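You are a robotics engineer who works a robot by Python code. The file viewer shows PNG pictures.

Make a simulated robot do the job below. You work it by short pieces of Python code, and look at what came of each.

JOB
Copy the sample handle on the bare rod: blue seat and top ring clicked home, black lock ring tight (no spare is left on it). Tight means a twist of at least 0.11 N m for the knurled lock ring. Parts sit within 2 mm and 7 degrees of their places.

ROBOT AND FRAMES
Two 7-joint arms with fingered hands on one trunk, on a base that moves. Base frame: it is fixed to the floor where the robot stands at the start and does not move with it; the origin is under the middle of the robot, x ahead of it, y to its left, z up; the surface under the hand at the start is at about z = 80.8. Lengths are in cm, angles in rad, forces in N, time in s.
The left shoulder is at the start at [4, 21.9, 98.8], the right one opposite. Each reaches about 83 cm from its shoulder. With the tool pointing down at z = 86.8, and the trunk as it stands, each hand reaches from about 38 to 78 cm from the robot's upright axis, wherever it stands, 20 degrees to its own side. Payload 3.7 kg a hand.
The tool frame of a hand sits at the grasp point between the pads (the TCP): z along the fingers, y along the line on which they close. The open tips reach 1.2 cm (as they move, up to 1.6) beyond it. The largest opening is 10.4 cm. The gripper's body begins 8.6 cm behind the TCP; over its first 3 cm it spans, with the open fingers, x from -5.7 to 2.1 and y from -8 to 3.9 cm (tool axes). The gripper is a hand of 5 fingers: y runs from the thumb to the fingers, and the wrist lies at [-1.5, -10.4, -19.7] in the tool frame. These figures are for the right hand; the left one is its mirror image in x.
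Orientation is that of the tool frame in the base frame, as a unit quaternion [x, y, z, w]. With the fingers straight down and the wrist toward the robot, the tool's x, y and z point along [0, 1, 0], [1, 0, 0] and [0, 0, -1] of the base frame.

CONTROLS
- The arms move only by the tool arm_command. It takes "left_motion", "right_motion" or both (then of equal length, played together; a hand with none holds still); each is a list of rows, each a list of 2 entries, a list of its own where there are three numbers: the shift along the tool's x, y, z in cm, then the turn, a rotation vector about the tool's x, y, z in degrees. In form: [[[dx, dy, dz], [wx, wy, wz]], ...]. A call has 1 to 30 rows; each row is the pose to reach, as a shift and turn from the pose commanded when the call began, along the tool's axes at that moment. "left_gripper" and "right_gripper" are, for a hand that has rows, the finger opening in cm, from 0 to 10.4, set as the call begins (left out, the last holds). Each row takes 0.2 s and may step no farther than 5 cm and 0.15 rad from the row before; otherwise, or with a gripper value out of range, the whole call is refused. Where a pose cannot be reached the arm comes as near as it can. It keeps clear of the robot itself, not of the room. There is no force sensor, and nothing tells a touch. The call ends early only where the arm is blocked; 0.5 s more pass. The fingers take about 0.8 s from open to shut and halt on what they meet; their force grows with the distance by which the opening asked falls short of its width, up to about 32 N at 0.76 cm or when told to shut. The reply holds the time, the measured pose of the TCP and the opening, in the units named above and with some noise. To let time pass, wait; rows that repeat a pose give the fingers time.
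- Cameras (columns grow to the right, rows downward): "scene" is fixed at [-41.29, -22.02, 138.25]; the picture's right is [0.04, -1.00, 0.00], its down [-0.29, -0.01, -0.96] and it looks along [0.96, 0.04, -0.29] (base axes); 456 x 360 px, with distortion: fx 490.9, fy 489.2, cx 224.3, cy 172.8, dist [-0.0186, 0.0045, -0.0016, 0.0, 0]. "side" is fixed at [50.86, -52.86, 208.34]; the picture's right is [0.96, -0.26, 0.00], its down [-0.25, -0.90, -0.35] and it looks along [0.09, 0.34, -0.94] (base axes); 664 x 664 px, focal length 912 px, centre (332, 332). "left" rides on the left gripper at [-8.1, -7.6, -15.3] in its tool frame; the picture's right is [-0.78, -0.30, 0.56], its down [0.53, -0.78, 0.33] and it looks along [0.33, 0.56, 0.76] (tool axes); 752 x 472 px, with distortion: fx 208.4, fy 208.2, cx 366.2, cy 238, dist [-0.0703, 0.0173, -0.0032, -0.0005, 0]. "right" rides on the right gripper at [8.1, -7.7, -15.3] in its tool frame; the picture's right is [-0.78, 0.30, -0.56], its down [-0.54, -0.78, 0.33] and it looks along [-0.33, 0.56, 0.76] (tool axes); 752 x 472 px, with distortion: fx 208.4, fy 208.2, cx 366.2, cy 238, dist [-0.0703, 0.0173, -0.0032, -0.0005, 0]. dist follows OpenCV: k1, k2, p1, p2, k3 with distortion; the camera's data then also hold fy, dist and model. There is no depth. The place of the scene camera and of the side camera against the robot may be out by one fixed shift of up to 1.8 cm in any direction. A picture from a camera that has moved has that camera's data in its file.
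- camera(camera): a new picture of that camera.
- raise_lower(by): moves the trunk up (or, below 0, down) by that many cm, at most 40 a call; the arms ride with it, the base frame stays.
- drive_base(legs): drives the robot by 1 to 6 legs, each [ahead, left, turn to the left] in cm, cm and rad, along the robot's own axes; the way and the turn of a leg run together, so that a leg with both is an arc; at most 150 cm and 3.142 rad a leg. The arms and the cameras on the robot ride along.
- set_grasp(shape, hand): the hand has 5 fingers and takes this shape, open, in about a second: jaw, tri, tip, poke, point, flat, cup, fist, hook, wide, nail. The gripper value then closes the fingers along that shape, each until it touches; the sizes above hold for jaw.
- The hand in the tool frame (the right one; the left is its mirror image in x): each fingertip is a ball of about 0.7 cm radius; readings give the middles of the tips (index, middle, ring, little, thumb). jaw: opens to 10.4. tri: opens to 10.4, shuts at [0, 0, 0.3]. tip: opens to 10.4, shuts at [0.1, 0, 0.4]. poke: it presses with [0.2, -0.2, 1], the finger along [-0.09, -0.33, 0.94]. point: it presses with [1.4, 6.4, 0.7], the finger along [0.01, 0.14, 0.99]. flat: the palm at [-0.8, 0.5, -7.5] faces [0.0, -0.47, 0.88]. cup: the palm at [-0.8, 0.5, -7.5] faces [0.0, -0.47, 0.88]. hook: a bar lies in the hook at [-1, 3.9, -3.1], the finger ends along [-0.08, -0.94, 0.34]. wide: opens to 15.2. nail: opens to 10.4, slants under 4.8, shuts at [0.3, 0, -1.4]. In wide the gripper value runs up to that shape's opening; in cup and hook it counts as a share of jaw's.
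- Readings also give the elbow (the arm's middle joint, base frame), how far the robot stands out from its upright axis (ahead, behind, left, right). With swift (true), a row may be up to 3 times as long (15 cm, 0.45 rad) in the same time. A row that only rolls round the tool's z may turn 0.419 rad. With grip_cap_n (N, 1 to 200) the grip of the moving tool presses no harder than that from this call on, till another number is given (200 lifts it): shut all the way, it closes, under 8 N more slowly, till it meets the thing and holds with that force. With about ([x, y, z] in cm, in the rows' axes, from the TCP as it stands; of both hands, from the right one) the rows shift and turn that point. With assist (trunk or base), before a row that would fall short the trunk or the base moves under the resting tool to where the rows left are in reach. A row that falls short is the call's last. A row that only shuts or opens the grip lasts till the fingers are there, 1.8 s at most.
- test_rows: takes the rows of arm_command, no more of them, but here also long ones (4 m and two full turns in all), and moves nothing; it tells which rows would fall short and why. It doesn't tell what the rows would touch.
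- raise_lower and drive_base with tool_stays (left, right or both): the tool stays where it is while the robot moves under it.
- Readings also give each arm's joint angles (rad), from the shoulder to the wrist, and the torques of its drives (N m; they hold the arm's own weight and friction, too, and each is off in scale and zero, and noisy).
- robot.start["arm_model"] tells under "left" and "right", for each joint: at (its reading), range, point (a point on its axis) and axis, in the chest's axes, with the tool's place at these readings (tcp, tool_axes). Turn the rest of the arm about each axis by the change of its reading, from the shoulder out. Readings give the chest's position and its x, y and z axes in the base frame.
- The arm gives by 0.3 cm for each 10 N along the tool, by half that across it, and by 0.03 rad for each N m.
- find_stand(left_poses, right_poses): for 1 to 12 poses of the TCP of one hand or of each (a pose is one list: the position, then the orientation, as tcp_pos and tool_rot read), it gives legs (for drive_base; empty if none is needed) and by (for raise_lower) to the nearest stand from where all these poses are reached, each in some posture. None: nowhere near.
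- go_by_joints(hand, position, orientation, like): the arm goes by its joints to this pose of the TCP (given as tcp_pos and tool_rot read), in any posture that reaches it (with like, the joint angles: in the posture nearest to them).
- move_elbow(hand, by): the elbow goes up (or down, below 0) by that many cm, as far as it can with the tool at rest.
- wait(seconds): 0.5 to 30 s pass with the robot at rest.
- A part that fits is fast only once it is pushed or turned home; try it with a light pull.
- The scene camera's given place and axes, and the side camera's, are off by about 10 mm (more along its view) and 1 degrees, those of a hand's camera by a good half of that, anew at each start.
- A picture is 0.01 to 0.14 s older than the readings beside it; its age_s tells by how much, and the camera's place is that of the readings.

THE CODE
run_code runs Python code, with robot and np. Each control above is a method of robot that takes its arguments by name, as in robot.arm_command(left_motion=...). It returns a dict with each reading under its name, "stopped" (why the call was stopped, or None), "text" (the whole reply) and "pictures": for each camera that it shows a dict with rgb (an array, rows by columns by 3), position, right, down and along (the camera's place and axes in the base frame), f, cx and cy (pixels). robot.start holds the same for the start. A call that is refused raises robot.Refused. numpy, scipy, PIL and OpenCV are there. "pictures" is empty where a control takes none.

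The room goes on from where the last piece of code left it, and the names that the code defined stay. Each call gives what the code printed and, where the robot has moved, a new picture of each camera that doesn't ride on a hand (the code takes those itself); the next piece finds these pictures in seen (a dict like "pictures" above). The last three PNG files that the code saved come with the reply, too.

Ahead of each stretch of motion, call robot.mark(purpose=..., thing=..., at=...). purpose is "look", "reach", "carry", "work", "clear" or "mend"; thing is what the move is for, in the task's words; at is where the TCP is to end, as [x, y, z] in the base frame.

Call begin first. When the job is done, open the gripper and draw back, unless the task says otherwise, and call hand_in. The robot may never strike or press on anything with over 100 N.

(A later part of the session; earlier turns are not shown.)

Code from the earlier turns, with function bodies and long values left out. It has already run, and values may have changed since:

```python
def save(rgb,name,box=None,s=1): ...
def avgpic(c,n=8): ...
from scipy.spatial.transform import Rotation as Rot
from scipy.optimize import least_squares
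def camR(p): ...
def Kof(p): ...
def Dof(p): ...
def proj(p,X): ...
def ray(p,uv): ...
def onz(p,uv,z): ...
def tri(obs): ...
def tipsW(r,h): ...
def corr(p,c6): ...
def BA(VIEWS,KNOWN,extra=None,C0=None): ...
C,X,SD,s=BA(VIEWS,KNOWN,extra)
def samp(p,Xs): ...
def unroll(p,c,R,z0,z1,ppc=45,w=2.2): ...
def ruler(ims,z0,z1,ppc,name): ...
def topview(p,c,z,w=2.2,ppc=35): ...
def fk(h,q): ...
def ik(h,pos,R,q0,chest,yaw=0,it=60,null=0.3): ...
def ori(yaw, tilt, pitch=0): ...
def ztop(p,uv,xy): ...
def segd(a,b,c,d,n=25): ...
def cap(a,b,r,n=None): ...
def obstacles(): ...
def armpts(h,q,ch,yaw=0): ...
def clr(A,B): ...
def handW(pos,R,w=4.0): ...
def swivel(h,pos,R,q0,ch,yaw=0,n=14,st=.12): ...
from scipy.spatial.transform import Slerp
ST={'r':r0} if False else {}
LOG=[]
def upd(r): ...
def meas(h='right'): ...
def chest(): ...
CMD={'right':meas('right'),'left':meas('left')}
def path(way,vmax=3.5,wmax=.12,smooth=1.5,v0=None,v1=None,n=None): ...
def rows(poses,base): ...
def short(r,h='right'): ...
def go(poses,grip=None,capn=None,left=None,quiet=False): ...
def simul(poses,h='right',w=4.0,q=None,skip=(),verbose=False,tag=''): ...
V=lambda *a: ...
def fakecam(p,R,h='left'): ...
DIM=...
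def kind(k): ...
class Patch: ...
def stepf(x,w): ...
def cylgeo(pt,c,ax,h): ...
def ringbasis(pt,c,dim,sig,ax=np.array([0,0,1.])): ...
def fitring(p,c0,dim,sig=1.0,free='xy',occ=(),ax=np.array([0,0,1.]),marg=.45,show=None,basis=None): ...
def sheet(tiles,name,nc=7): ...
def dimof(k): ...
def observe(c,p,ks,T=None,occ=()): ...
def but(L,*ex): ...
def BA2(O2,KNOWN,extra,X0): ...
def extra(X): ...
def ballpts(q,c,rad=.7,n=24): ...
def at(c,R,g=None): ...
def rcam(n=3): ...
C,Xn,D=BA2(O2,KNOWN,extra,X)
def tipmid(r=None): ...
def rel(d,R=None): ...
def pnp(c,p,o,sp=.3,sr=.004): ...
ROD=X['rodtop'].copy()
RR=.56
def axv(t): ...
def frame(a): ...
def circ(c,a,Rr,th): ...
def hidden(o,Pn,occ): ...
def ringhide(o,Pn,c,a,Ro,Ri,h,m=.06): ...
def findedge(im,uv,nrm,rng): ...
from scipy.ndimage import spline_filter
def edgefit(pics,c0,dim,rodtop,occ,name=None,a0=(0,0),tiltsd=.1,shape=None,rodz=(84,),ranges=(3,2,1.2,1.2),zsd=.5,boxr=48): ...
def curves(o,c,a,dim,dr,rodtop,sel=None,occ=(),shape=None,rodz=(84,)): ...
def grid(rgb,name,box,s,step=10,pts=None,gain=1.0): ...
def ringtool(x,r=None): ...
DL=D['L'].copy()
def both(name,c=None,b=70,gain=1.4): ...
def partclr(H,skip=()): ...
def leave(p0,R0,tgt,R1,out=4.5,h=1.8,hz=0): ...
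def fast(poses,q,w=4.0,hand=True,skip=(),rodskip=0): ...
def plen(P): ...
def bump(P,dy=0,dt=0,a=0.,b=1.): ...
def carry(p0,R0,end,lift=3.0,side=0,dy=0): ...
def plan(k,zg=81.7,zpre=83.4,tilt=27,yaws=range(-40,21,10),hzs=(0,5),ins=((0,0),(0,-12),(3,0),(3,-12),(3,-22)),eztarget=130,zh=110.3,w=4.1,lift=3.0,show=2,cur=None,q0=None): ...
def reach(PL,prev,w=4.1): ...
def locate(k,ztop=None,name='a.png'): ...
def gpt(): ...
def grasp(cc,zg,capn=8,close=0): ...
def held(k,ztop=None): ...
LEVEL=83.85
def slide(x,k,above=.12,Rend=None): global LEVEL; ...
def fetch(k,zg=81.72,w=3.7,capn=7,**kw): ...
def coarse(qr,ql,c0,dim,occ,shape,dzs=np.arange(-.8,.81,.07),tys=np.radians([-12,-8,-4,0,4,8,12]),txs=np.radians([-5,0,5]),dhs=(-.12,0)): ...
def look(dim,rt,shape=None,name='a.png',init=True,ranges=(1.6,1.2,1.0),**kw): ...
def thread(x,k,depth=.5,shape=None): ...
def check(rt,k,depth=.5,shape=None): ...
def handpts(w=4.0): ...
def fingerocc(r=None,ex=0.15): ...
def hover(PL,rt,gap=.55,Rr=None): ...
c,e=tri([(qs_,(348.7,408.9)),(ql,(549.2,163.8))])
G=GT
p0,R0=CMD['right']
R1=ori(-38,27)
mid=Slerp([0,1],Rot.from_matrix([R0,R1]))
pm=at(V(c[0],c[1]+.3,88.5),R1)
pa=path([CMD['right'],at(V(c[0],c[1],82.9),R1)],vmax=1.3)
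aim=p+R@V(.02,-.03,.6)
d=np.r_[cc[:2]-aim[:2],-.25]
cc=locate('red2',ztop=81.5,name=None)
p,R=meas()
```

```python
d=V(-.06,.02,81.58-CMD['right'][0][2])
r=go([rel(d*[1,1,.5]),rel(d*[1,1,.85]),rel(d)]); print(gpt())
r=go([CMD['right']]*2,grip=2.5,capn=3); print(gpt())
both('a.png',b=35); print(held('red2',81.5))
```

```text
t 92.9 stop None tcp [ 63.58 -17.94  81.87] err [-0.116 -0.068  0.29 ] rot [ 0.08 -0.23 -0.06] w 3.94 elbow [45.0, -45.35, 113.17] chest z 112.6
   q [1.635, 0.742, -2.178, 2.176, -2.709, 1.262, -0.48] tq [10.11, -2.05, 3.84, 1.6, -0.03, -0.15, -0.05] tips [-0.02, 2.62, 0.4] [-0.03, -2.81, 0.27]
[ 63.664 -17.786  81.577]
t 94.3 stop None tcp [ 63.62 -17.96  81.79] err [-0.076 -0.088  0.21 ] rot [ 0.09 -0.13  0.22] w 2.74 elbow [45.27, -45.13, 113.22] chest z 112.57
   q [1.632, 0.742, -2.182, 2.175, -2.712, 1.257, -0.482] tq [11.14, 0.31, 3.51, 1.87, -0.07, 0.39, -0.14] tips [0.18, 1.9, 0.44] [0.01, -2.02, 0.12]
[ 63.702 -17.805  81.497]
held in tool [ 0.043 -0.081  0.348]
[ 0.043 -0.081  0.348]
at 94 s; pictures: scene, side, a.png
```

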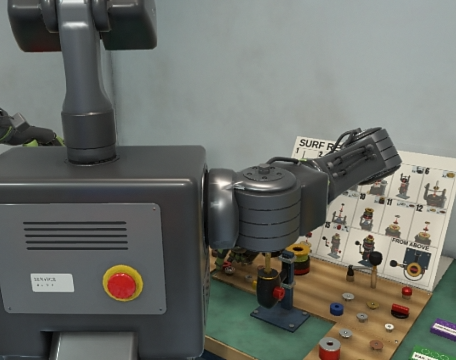

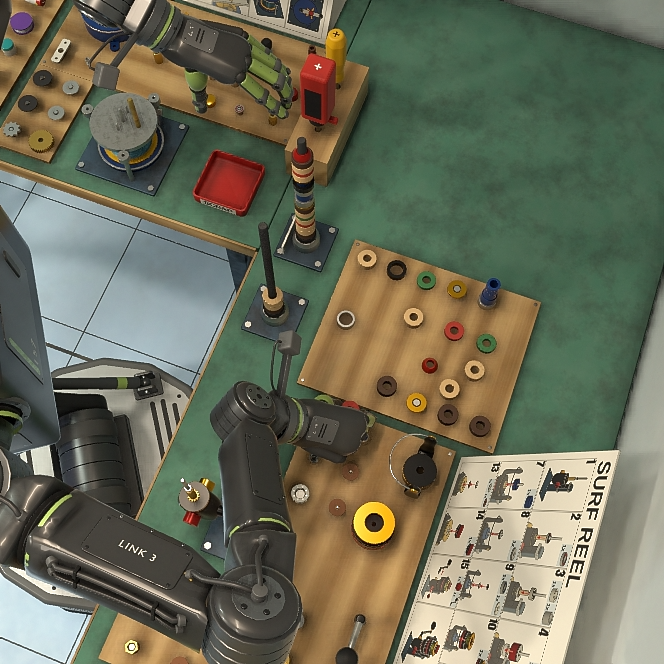

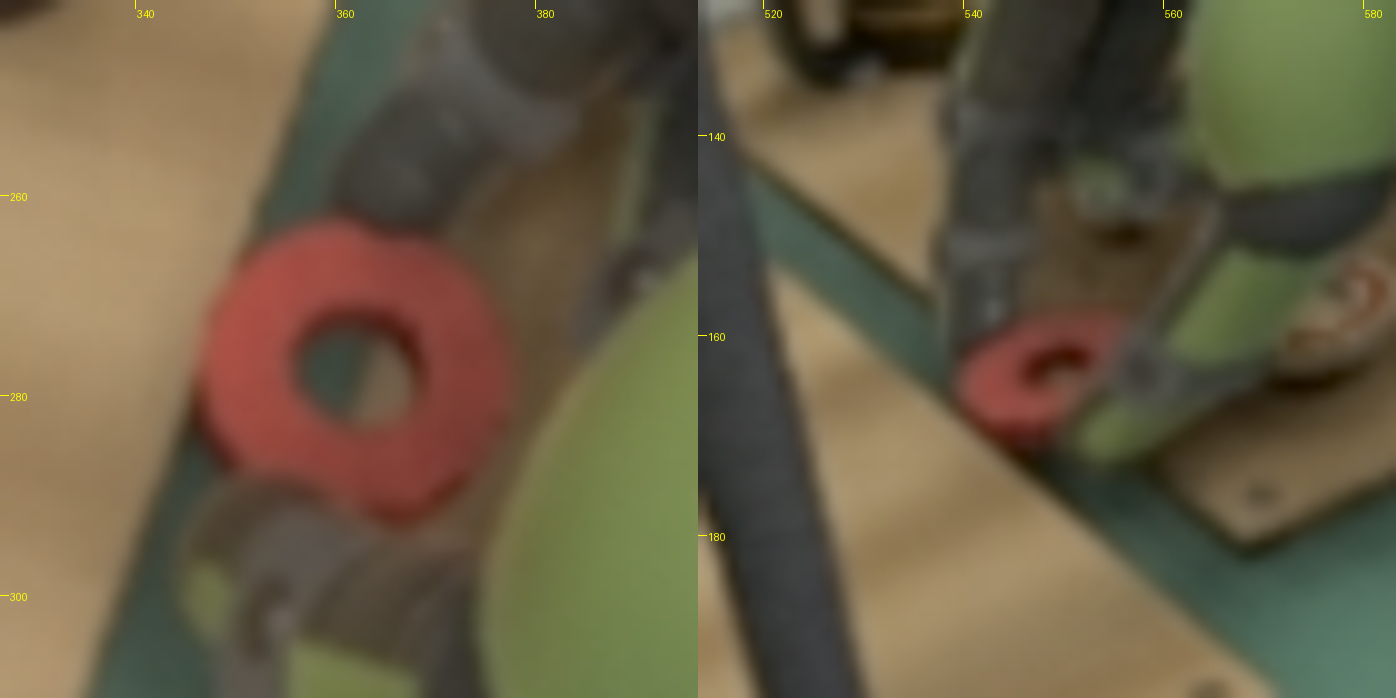

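```python
def ringpx(k):
    dim=DIM[kind(k)]; p,R=meas(); q=rcam(); c0=p+R@V(.04,-.05,.35+(G[2]-.34))
    cc,d,sg,rms=fitring(q,c0,dim,.7,'xy',occ=fingerocc(),marg=.2); cc,d,sg,rms=fitring(q,cc,dim,.7,'xyd',occ=fingerocc(),marg=.2)
    t=np.array(ST['r']['right_fingertips']); print('ring px',proj(q,cc)[0],'dims',d,'rms %.1f'%rms,'tip gap %.2f'%np.linalg.norm(t[0]-t[4]))
ringpx('red2')
robot.mark(purpose='carry',thing='red ring',at=[56.9,-0.3,88.7])
r=go([rel([0,0,z]) for z in (.3,.7,1.3,2.0)]); ringpx('red2')
both('a.png',b=35)
r=upd(robot.wait(seconds=2)); ringpx('red2')
both('b.png',b=35)
```

```text
ring px [362.398 277.089] dims [1.489 0.626 0.704] rms 8.7 tip gap 3.94
t 95.6 stop None tcp [ 63.55 -18.1   83.71] err [-0.146 -0.228  0.13 ] rot [ 0.08  0.02 -0.01] w 2.7 elbow [44.92, -45.49, 114.08] chest z 112.57
   q [1.676, 0.759, -2.161, 2.206, -2.656, 1.272, -0.511] tq [11.55, -1.8, 5.05, 1.8, -0.78, 0.18, 0.01] tips [0.18, 1.9, 0.44] [0.01, -2.02, 0.12]
ring px [362.21  277.144] dims [1.39  0.632 3.197] rms 8.1 tip gap 3.94
ring px [362.179 277.032] dims [1.384 0.624 3.145] rms 8.2 tip gap 3.94
at 98 s; pictures: scene, side, a.png, b.png
```

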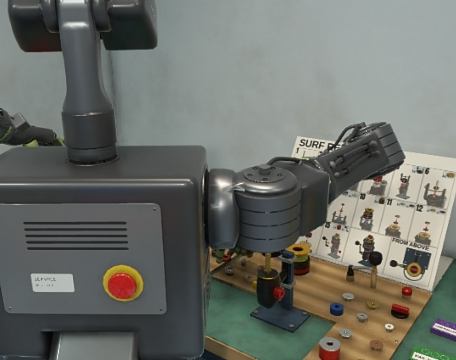

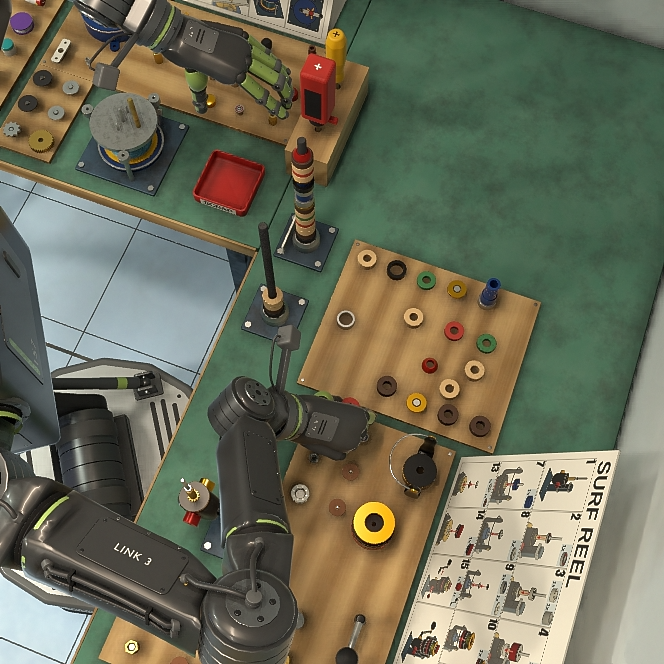

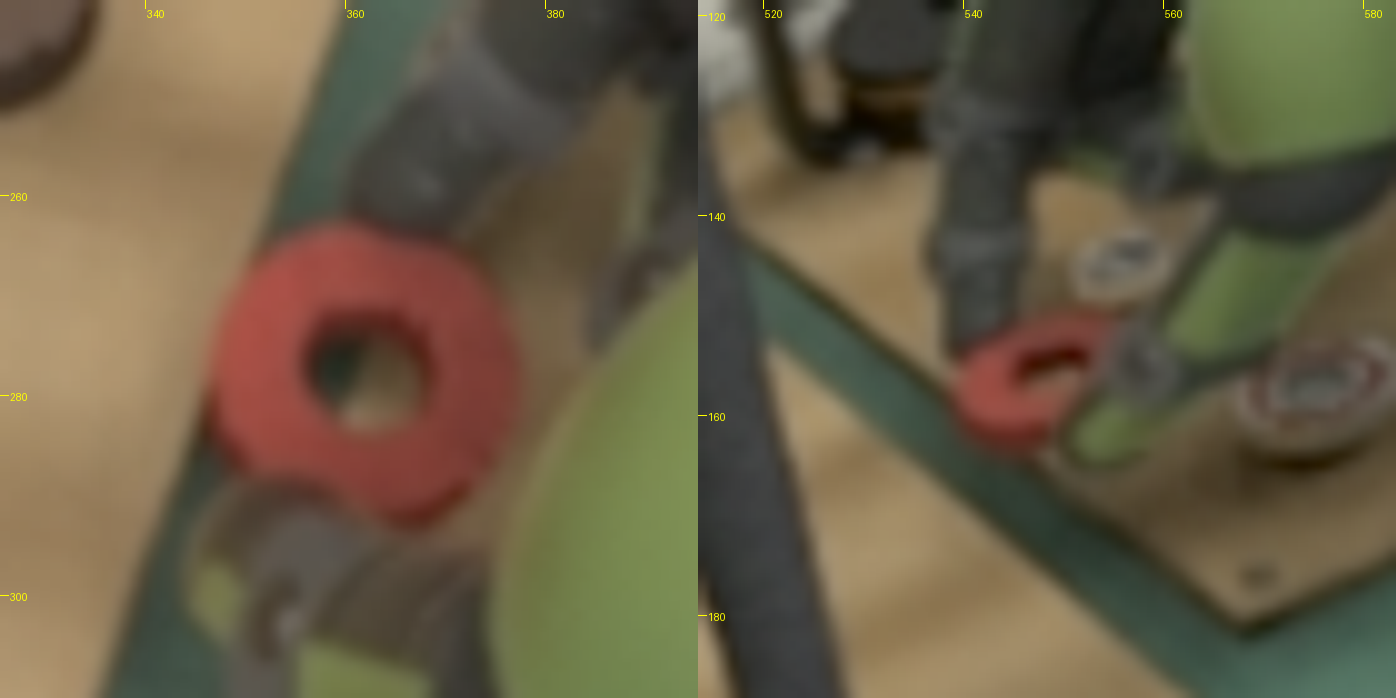

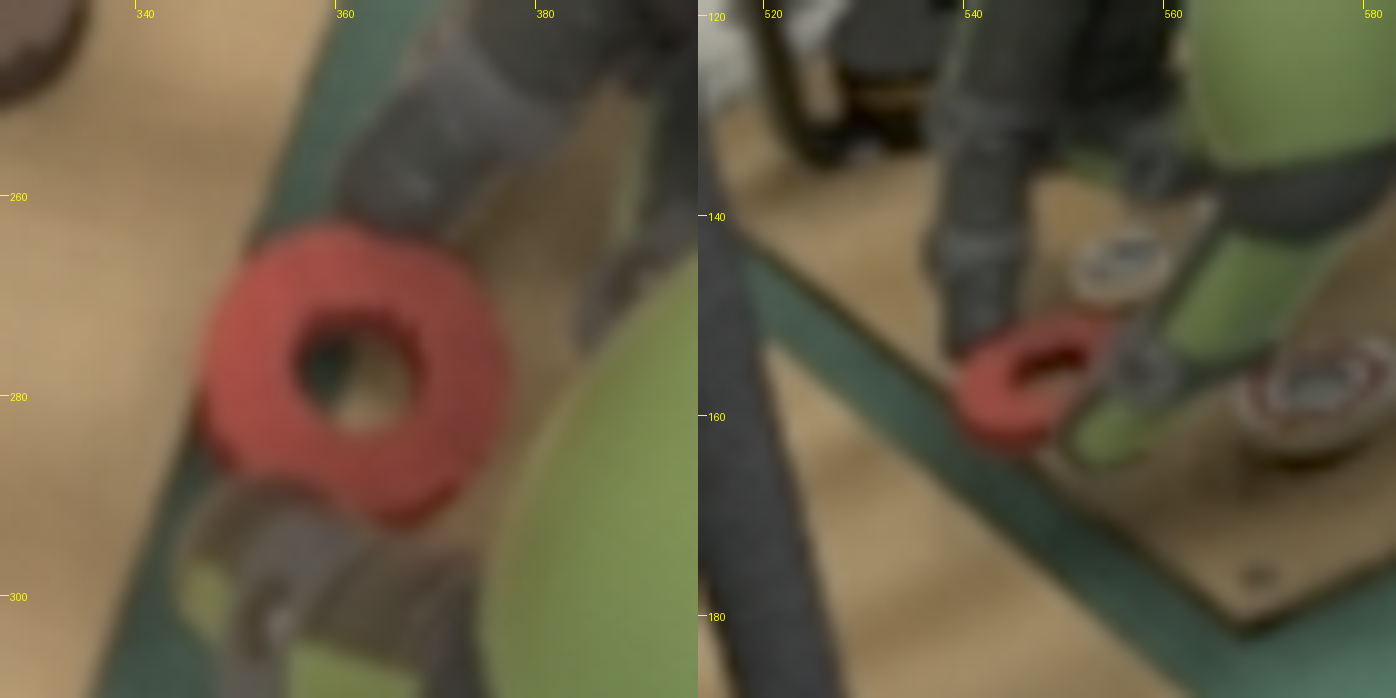

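```python
rt=V(.04,-.08,.35); PL=dict(k='red2',tilt=27,side=0,dy=0,lift=2.0)
hover(PL,rt,gap=.65); ringpx('red2')
x=look(DIM['red'],rt,dict(lead=.1))
```

```text
{'arm': 2.6, 'rod': 3.8, 'hand': 4.0, 'part': 2.19, 'mg': 0.21, 'q6': 1.19, 'er': 0.0, 'ez': 128.7} over top 2.0
t 100.9 stop None tcp [ 57.02  -0.44 110.61] err [-0.085 -0.13   0.158] rot [-0.13  0.39 -0.08] w 2.7 elbow [44.35, -39.2, 128.16] chest z 112.71
   q [2.164, 0.527, -1.632, 2.142, -1.747, 1.213, -1.147] tq [11.47, -1.01, 5.25, -2.6, -0.66, -0.27, -0.11] tips [0.18, 1.9, 0.44] [0.01, -2.02, 0.12]
ring px [362.31  276.909] dims [1.476 0.628 0.6  ] rms 10.8 tip gap 3.94
ring off [ 0.029 -0.132] (init [-0.13  0.01 -0.01] sc 2.98 h 0.75) gap 0.76 tilt [1.8 0.2] in tool [ 0.01  -0.128  0.241] cam [-0.01  0.06 -0.02] [ 0.06 -0.05 -0.1 ]
at 101 s; pictures: scene, side, a.png
```

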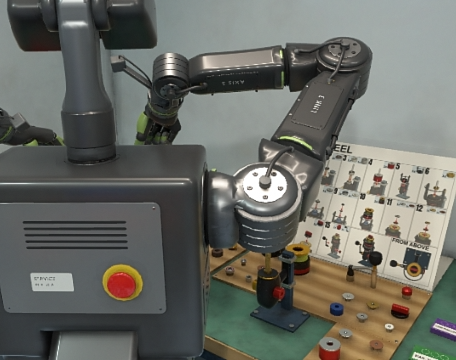

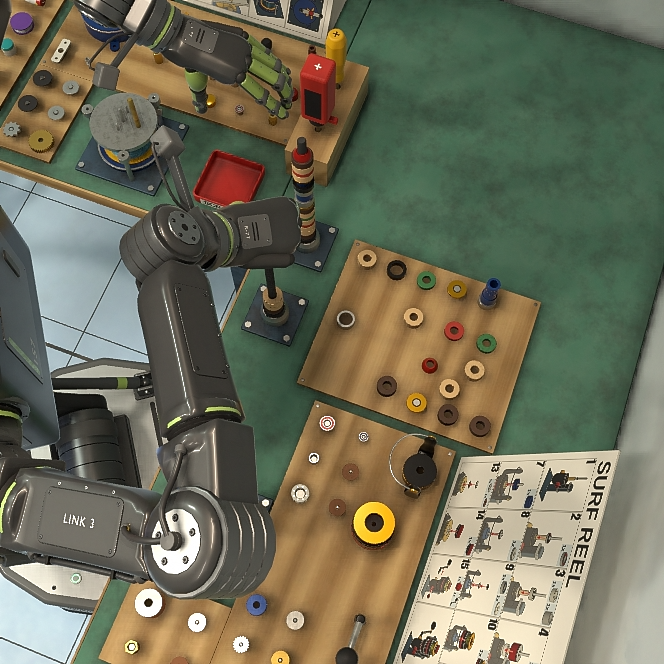

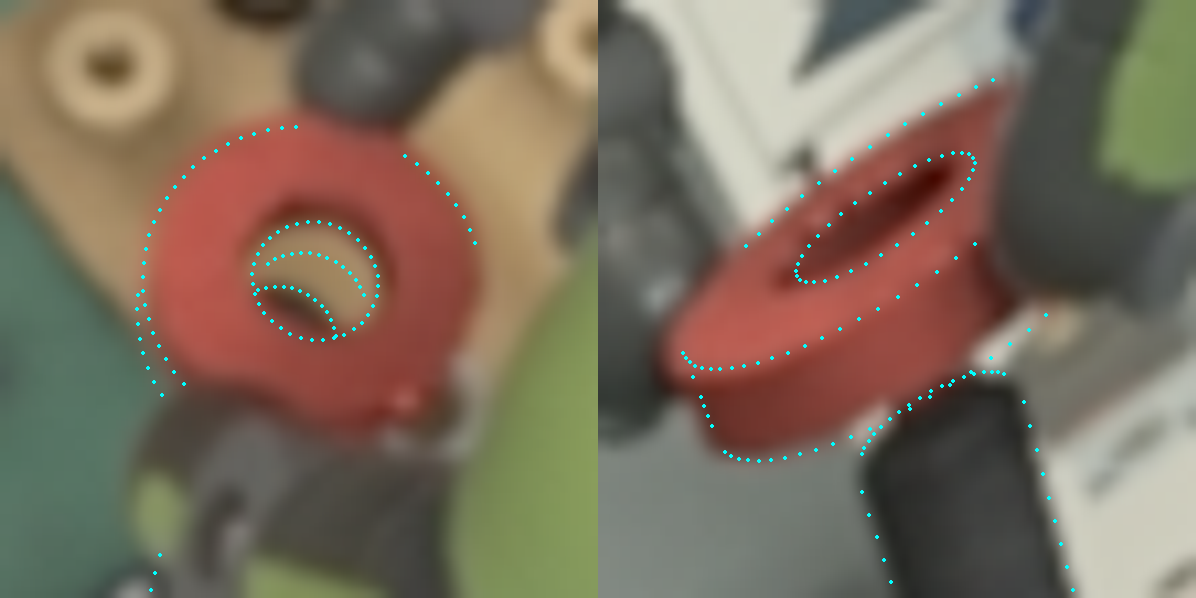

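```python
def refit(dim,c0,shape,name='a.png',a0=(0,0),ranges=(1.3,1.0,1.0),**kw):
    pr,pl=ST['pics']; qr,ql=corr(pr,C['right']),corr(pl,C['left']+DL+V(.065,-.02,-.07,-.001,.002,-.002))
    x,sd=edgefit([qr,ql],c0,dim,ROD,fingerocc(ex=.08),name,a0=np.array(a0),shape=shape,boxr=40,ranges=ranges,**kw)
    print('ring off',np.round(x[:2]-ROD[:2],3),'(init',np.round(c0-x[:3],2),') gap %.2f'%(x[2]-dim[2]-ROD[2]),'tilt',np.round(np.degrees(x[3:5]),1),'in tool',ringtool(x),'cam',np.round(x[5:8],2),np.round(x[14:17],2),'dr',np.round(x[11:14],2),np.round(x[20:23],2))
    return x
pr,pl=ST['pics']; qr,ql=corr(pr,C['right']),corr(pl,C['left']+DL+V(.065,-.02,-.07,-.001,.002,-.002))
u=proj(ql,x[:3])[0]; print(u,proj(qr,x[:3]))
c0,e=tri([(qr,(362.3,276.9)),(ql,u+[-1.3,0])]); print(c0-ROD,e)
DIM['red']=DIM['green']=(1.47,.63,.7)
x=refit(DIM['red'],c0,dict(lead=.22))
```

```text
[490.673  65.107] [[361.73  279.457]]
[ 0.214 -0.152  1.543] [array([0.1, 0.7]), array([-0.9,  0.2])]
ring off [ 0.216 -0.098] (init [-0.   -0.05  0.04] ) gap 0.81 tilt [2.2 3.8] in tool [0.053 0.055 0.267] cam [-0.02  0.04 -0.04] [ 0.03 -0.01 -0.04] dr [-0.03 -0.02  0.02] [ 0.01  0.01 -0.07]
at 101 s; pictures: a.png
```

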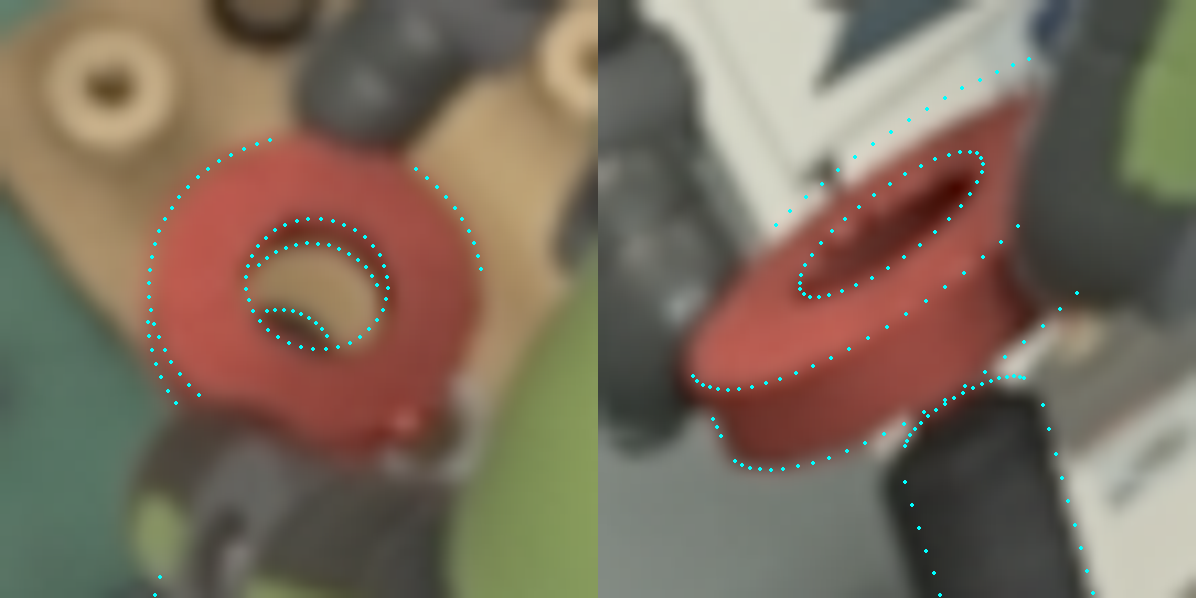

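```python
def regrod(q,zlo=97,zhi=None,top=True,occ=(),ring=None):
    im=[spline_filter(np.asarray(q['rgb'],float)[...,i],3) for i in range(3)]; o=q['position']; Z=V(0,0,1); zhi=zhi or ROD[2]-.35
    v=o-ROD; v[2]=0; Dd=np.linalg.norm(v); v/=Dd; w=np.cross(Z,v); zs=np.linspace(zlo,zhi,40)
    def pts(dr):
        Rr=RR+dr; A=np.concatenate([ROD*[1,1,0]+s*Rr*w+np.outer(zs,Z) for s in(1,-1)]); B=A+.02*Z
        if top:
            t=np.arctan2(v[1],v[0])+np.pi+np.linspace(-1.3,1.3,14); A=np.r_[A,circ(ROD,Z,Rr-.05,t)]; B=np.r_[B,circ(ROD,Z,Rr-.05,t+.01)]
        return A,B
    keep=~hidden(o,pts(0)[0],occ)
    if ring is not None: keep&=~ringhide(o,pts(0)[0],ring[0],Z,ring[1][0]+.1,ring[1][1],ring[1][2]+.1)
    x=np.zeros(4)
    for rng in (3.5,2.5,1.5,1.2):
        A,B=pts(x[3]); qq=corr(q,np.r_[x[:3],0,0,0]); a=proj(qq,A); t=proj(qq,B)-a; t/=np.linalg.norm(t,axis=1,keepdims=True); nr=np.c_[-t[:,1],t[:,0]]
        off,wt=findedge(im,a,nr,rng); U=a+off[:,None]*nr; wt=wt*keep
        f=lambda x:np.r_[((proj(corr(q,np.r_[x[:3],0,0,0]),pts(x[3])[0])-U)*nr).sum(1)*np.sqrt(wt)/.35,x[:3]/.08,x[3]/.008]
        x=least_squares(f,x,loss='cauchy',f_scale=max(1,rng/1.2),x_scale=.1).x
    return corr(q,np.r_[x[:3],0,0,0]),x
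def look(dim,rt,shape=None,name='a.png',init=True,ranges=(1.4,1.1,1.0),new=True,**kw):
    p,R=meas()
    if new: ST['pics']=(avgpic('right',3),avgpic('left',3))
    pr,pl=ST['pics']; qr,ql=corr(pr,C['right']),corr(pl,C['left']+DL+V(.065,-.02,-.07,-.001,.002,-.002)); c0=p+R@rt; a0=(0,0)
    ql,xr=regrod(ql,occ=fingerocc(ex=.1),ring=(c0,dim))
    if init:
        df=(dim[0],dim[1],dim[2]-(shape or {}).get('lead',0)*.5)
        c1=fitring(qr,c0,df,.7,'xy',occ=fingerocc(),marg=.2)[0]; c1=fitring(qr,c1,df,.7,'xy',occ=fingerocc(),marg=.2)[0]
        if np.linalg.norm(c1-c0)<.6: c0=c1
    # the right camera's reading may be off by ~1 mm: let the left picture choose a small sideways shift as well
    v=ql['position']-ROD; v[2]=0; v/=np.linalg.norm(v); wv=np.cross([0,0,1.],v); cand=[]
    sc,c1,a0,dm=coarse(qr,ql,c0,dim,fingerocc(ex=.08),shape)
    for s in (-.18,-.12,-.06,0,.06,.12,.18):
        q2=dict(qr); q2['position']=qr['position']+s*wv
        b=coarse(q2,ql,c1+s*wv,dim,fingerocc(ex=.08),shape,dzs=np.arange(-.21,.22,.07),tys=a0[1]+np.radians([-3,0,3]),txs=a0[0]+np.radians([-3,0,3])); cand.append((b[0]-3*s*s,s,q2,b))
    sc,s,qr,(_,c0,a0,dm)=max(cand,key=lambda t:t[0])
    x,sd=edgefit([qr,ql],c0,dm,ROD,fingerocc(ex=.08),name,a0=np.array(a0),shape=shape,boxr=40,ranges=ranges,**kw)
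    print('ring off',np.round(x[:2]-ROD[:2],3),'(init',np.round(c0-x[:3],2),'sc %.2f s %.2f) gap %.2f'%(sc,s,x[2]-dim[2]-ROD[2]),'tilt',np.round(np.degrees(x[3:5]),1),'in tool',ringtool(x),'cam',np.round(x[5:8],2),np.round(xr,2),np.round(x[14:17],2))
    return x
x=look(DIM['red'],rt,dict(lead=.22),new=False)
```

```text
ring off [ 0.193 -0.156] (init [ 0.06 -0.05 -0.12] sc 4.26 s 0.12) gap 0.78 tilt [2.7 0.6] in tool [-0.013  0.037  0.266] cam [-0.03 -0.01 -0.01] [ 0.13 -0.02 -0.03  0.01] [-0.04 -0.04 -0.07]
at 101 s; pictures: a.png
```

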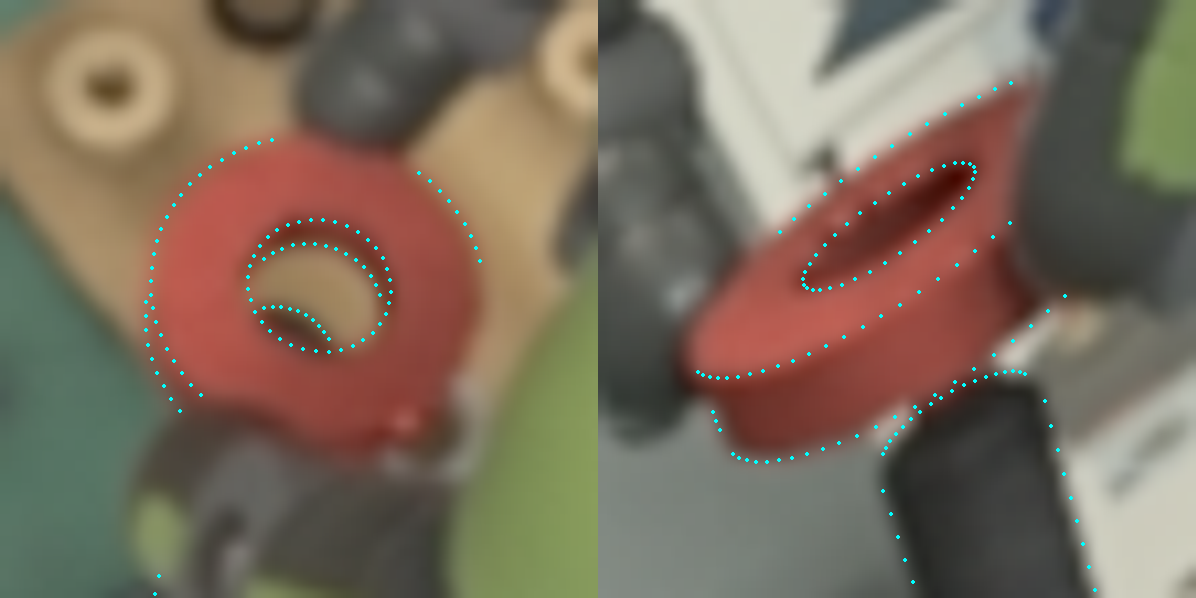

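```python
def centre(x,k,gap=.25,shape=None):
    dim=DIM[kind(k)]; rt=ringtool(x); g=x[2]-dim[2]-ROD[2]; d=np.r_[ROD[:2]-x[:2]-[.04,0],gap-g]
    go([rel(d*[1,1,.6]),rel(d)],quiet=True); return look(dim,rt,shape)
SH=dict(lead=.22)
x=centre(x,'red2',shape=SH)
if np.linalg.norm(x[:2]-ROD[:2])<.14:
    x,ok=thread(x,'red2',depth=.45,shape=SH)
    if ok: slide(x,'red2')
```

```text
ring off [0.02  0.006] (init [-0.1   0.06  0.05] sc 4.06 s -0.06) gap 0.22 tilt [2.1 0.5] in tool [0.012 0.06  0.337] cam [ 0.09 -0.03 -0.03] [ 0.11 -0.02 -0.03  0.01] [-0.   -0.01 -0.04]
ring off [-0.065  0.1  ] (init [-0.07  0.07  0.08] sc 4.34 s 0.06) gap -0.38 tilt [-1.1  7.4] in tool [0.003 0.037 0.269] cam [ 0.05 -0.   -0.01] [ 0.12 -0.02 -0.03  0.01] [ 0.01  0.04 -0.04]
threaded True
slide 20.81 {'arm': 6.3, 'rod': 99.0, 'hand': 99.0, 'part': 99.0, 'mg': 0.24, 'q6': 1.16, 'er': 0.0, 'ez': 115.8}
t 105.4 stop None tcp [56.69 -0.15 88.63] err [-0.112  0.011  0.185] rot [-0.07 -0.04 -0.01] w 2.78 elbow [49.87, -36.85, 116.43] chest z 112.53
   q [1.712, 0.436, -1.984, 2.257, -2.541, 1.18, -0.752] tq [12.07, -1.22, 5.16, 1.64, -0.32, -0.33, -0.12] tips [0.01, 1.89, 0.4] [0.06, -1.93, 0.25]
at 105 s; pictures: scene, side, a.png, b.png, c.png
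```

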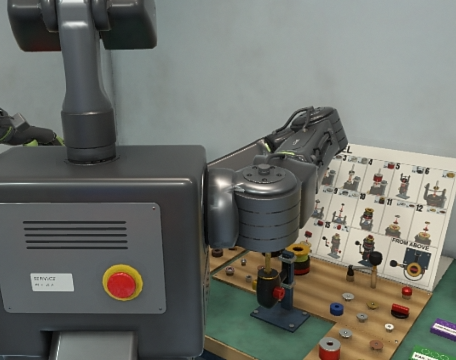

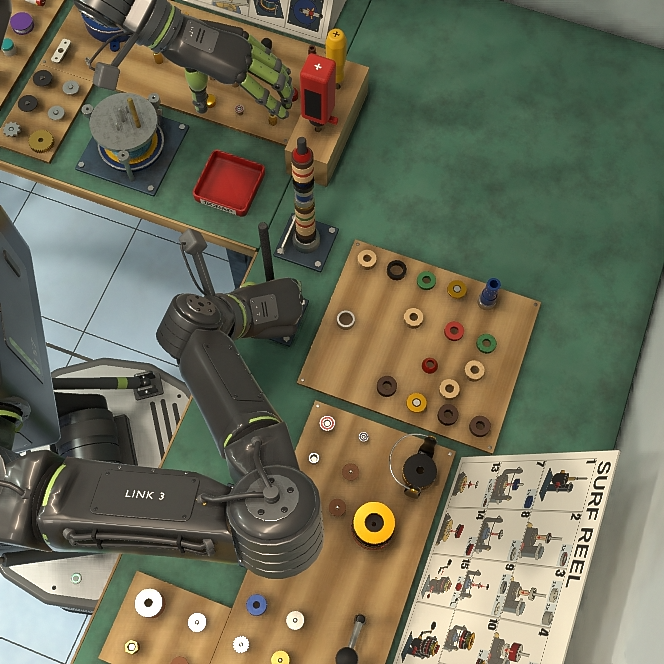

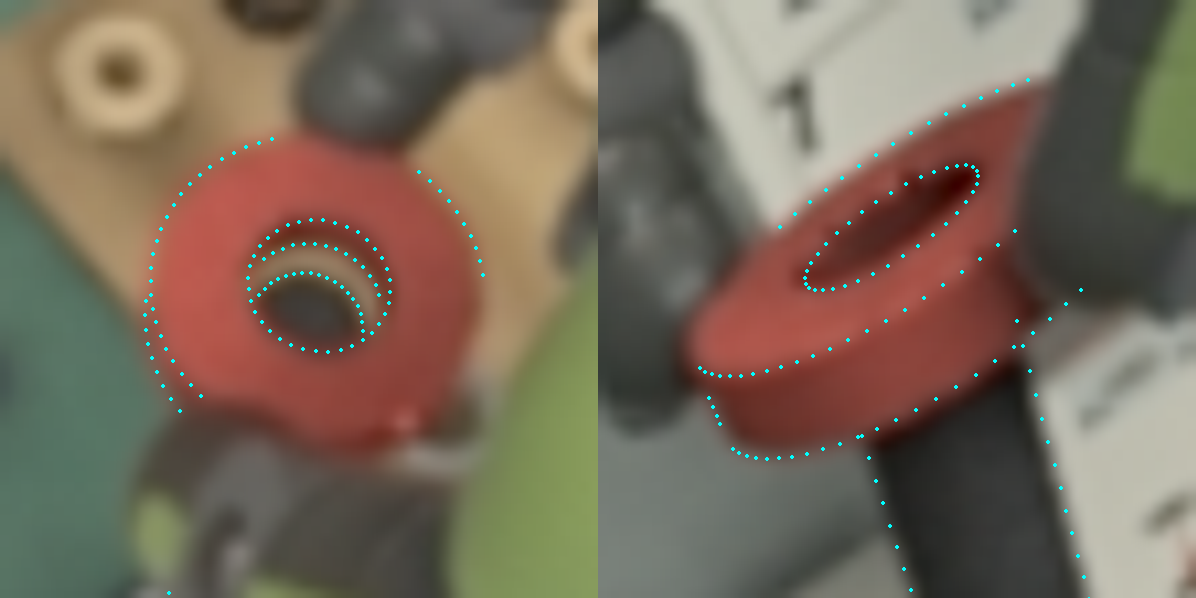

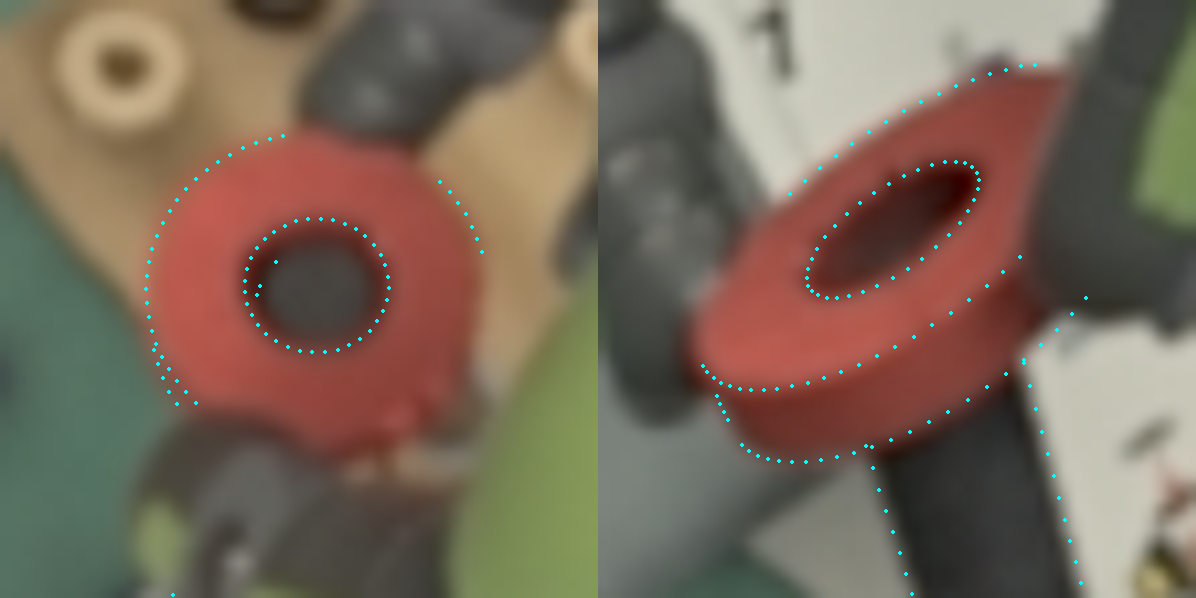

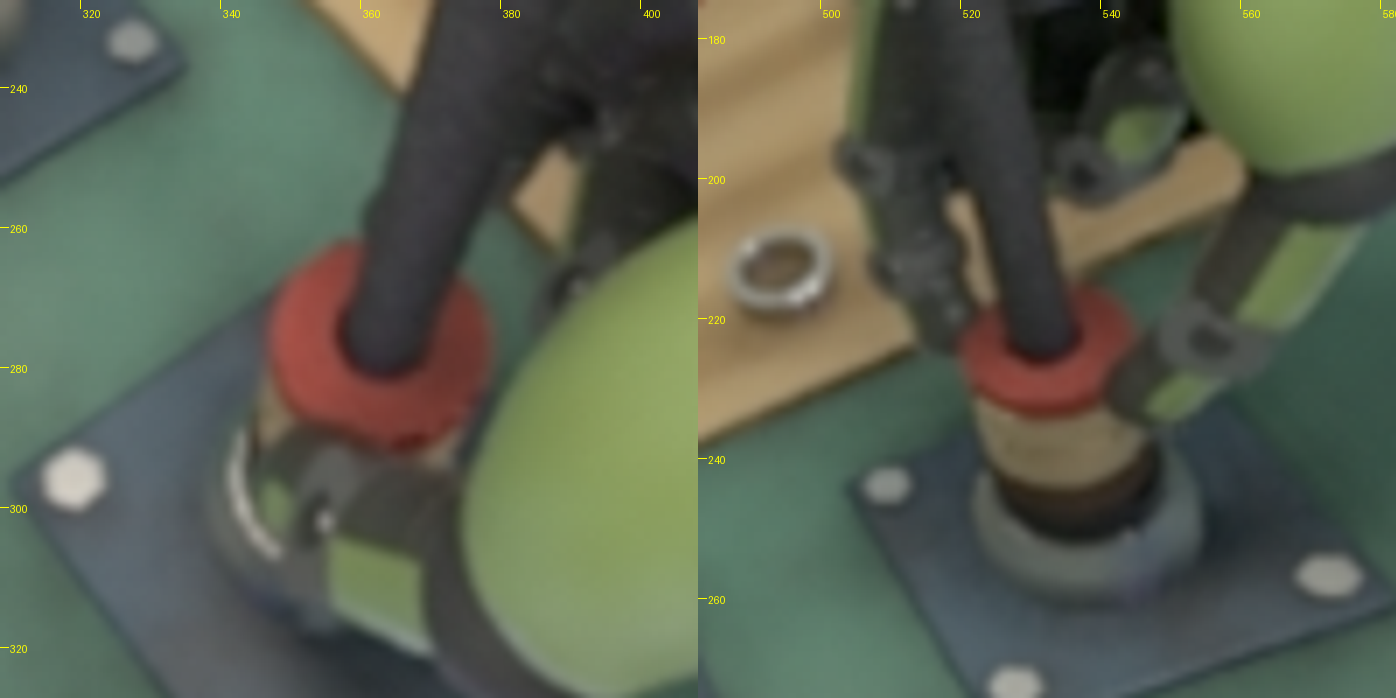

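```python
def grasp(cc,zg,capn=5,close=2.35,aim=None):
    p,R=meas(); a=p+R@(V(.02,-.03,.3) if aim is None else aim)
    d=np.r_[cc[:2]-a[:2],zg-gpt()[2]]
    go([rel(d*[1,1,.45]),rel(d*[1,1,.85]),rel(d)],quiet=True); z1=gpt()[2]; tq=ST['r']['right_joint torques'][0]
    r=go([CMD['right']],grip=close,capn=capn,quiet=True); t=np.array(r['right_fingertips'])
    print('grasp z %.2f -> %.2f (cmd tcp %.2f)'%(z1,gpt()[2],CMD['right'][0][2]),'tq',tq,r['right_joint torques'][0],'w',r['right_gripper_width'],'tip gap %.2f'%np.linalg.norm(t[0]-t[4]),t[0],t[4])
    return r
def fetch(k,zg=81.72,w=3.7,capn=5,**kw):
    PL=plan(k,zg=zg,w=w,**kw); reach(PL,None,w)
    cc=locate(k,name=None); assert np.linalg.norm(cc[:2]-X[k][:2])<.35
    r=grasp(cc,zg,capn); t=np.array(r['right_fingertips']); assert 3.2<np.linalg.norm(t[0]-t[4])<4.7
    rt=held(k); assert np.abs(rt[:2]).max()<.5
    rt=V(rt[0]-.07,rt[1],rt[2]+.14)
    hover(PL,rt); x=look(DIM[kind(k)],rt,dict(lead=.15)); return PL,x
PL,x=fetch('corkB')
```

```text
corkB cost 33.2 yaw -10 hz 0 side 0 dy -12 {'arm': 5.0, 'rod': 2.1, 'hand': 9.3, 'part': 1.36, 'mg': 0.22, 'q6': 0.61, 'er': 0.0, 'ez': 112.8} {'arm': 6.4, 'rod': 2.7, 'hand': 9.8, 'part': 2.35, 'mg': 0.37, 'q6': 0.62, 'er': 0.0, 'ez': 130.4}
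corkB cost 33.8 yaw -10 hz 0 side 0 dy 0 {'arm': 5.0, 'rod': 2.1, 'hand': 9.3, 'part': 1.36, 'mg': 0.22, 'q6': 0.61, 'er': 0.0, 'ez': 112.8} {'arm': 6.4, 'rod': 2.7, 'hand': 9.8, 'part': 2.35, 'mg': 0.37, 'q6': 0.62, 'er': 0.0, 'ez': 131.9}
t 108.8 stop None tcp [76.47 -6.77 83.82] err [-0.252 -0.129  0.126] rot [0.26 0.16 0.2 ] w 3.93 elbow [50.03, -36.82, 114.26] chest z 112.4
   q [1.665, 0.447, -2.096, 1.557, -2.34, 0.623, -1.136] tq [15.47, -1.54, 6.19, -0.36, -0.58, -0.24, 0.04] tips [0.05, 2.55, 0.4] [-0.02, -2.64, 0.18]
ring [76.636 -6.499 82.04 ] vs map [-0.087 -0.033] vs tips [0.186 0.119] rms 5.8
grasp z 81.67 -> 81.66 (cmd tcp 81.89) tq 15.71 16.04 w 2.7 tip gap 3.98 [0.07 1.92 0.2 ] [ 0.04 -2.06  0.29]
held in tool [ 0.162 -0.048 -0.018]
{'arm': 6.3, 'rod': 2.8, 'hand': 9.8, 'part': 2.26, 'mg': 0.38, 'q6': 0.61, 'er': 0.0, 'ez': 130.4} over top 1.9
t 114.5 stop None tcp [ 56.96  -0.35 110.78] err [-0.118 -0.099  0.165] rot [-0.07 -0.01 -0.17] w 2.5 elbow [42.97, -38.78, 130.79] chest z 112.61
   q [2.251, 0.518, -1.714, 2.143, -1.717, 1.143, -1.133] tq [10.36, -1.31, 4.77, -2.89, -0.77, -0.38, -0.08] tips [-0.05, 1.92, 0.41] [0.01, -1.95, 0.3]
ring off [ 0.17  -0.098] (init [ 0.05 -0.08  0.02] sc 4.26 s -0.06) gap 0.43 tilt [0.8 0.7] in tool [-0.031  0.075  0.237] cam [-0.06  0.05 -0.02] [ 0.12 -0.02 -0.03  0.01] [-0.    0.08 -0.06]
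at 114 s; pictures: scene, side, a.png
```

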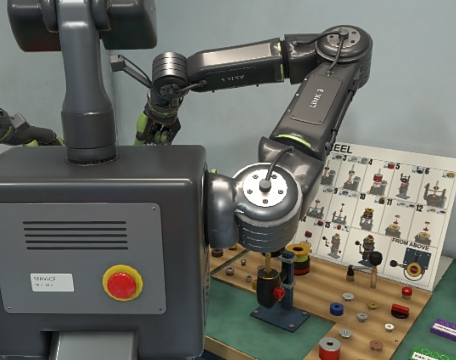

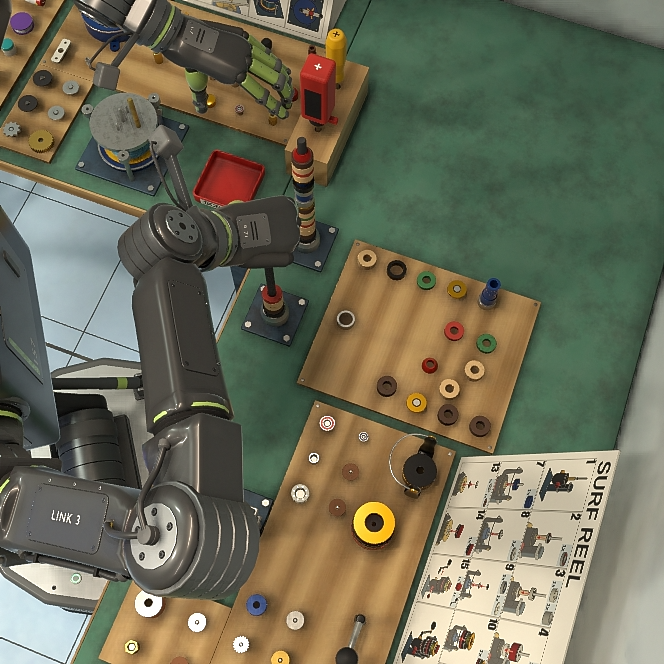

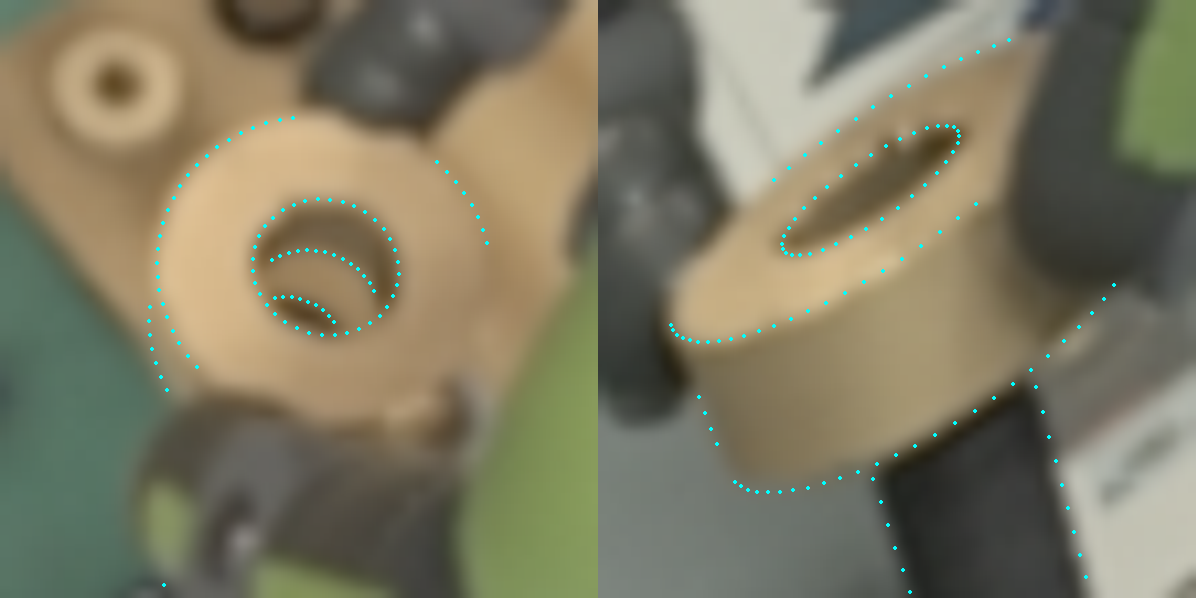

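```python
def thread(x,k,depth=.5,shape=None):
    dim=DIM[kind(k)]; rt=ringtool(x); gap=x[2]-dim[2]-ROD[2]; d=ROD[:2]-x[:2]-[.04,.03]
    zs=[min(.12,gap*.25),gap*.55,gap+.02,gap+depth*.5,gap+depth]
    if np.linalg.norm(d)<.08: zs=zs[1:]
    go([rel([d[0],d[1],-z]) for z in zs],quiet=True)
    return check(rt,k,depth,shape)
x,ok=thread(x,'corkB'); assert ok
slide(x,'corkB')
PL=plan('green1',zg=81.6,zpre=83.0,w=3.8); reach(PL,None,3.8)
cc=locate('green1',ztop=81.45,name=None); both('a.png',b=50); print(LEVEL)
```

```text
ring off [ 0.006 -0.01 ] (init [-0.09  0.01  0.11] sc 4.43 s 0.12) gap -0.51 tilt [0.9 0.3] in tool [-0.084  0.095  0.251] cam [ 0.03 -0.02  0.01] [ 0.12 -0.02 -0.03  0.01] [-0.    0.08 -0.06]
threaded True
slide 19.98 {'arm': 7.8, 'rod': 99.0, 'hand': 99.0, 'part': 99.0, 'mg': 0.24, 'q6': 1.09, 'er': 0.0, 'ez': 119.0}
t 118.3 stop None tcp [56.79 -0.31 89.84] err [-0.078 -0.127  0.13 ] rot [-0.07 -0.04 -0.01] w 2.25 elbow [49.5, -35.89, 118.98] chest z 112.62
   q [1.81, 0.417, -2.035, 2.264, -2.494, 1.131, -0.705] tq [12.46, -0.44, 5.14, 0.72, -0.63, -0.01, -0.05] tips [0.1, 1.82, 0.37] [0.05, -2.04, 0.26]
green1 cost 42.3 yaw -10 hz 5 side 0 dy -12 {'arm': 4.7, 'rod': 2.3, 'hand': 8.7, 'part': 0.4, 'mg': 0.21, 'q6': 0.54, 'er': 0.0, 'ez': 112.7} {'arm': 3.6, 'rod': 2.8, 'hand': 7.0, 'part': 0.96, 'mg': 0.37, 'q6': 0.55, 'er': 0.0, 'ez': 131.6}
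green1 cost 42.5 yaw -10 hz 0 side 0 dy -12 {'arm': 5.0, 'rod': 2.1, 'hand': 8.6, 'part': 0.4, 'mg': 0.21, 'q6': 0.53, 'er': 0.0, 'ez': 113.1} {'arm': 3.6, 'rod': 2.8, 'hand': 7.0, 'part': 0.96, 'mg': 0.37, 'q6': 0.53, 'er': 0.0, 'ez': 132.2}
t 122.2 stop None tcp [80.36 -1.26 83.41] err [-0.094 -0.117  0.116] rot [-0.12  0.31  0.06] w 3.82 elbow [51.54, -30.51, 113.35] chest z 112.8
   q [1.623, 0.229, -2.096, 1.274, -2.175, 0.581, -1.246] tq [16.91, -0.22, 5.45, -1.12, -0.49, -0.34, 0.02] tips [-0.07, 2.55, 0.37] [-0.04, -2.63, 0.3]
ring [80.482 -1.058 81.45 ] vs map [ 0.028 -0.089] vs tips [0.146 0.095] rms 4.3
89.51999999999998
at 122 s; pictures: scene, side, b.png, c.png, a.png
```

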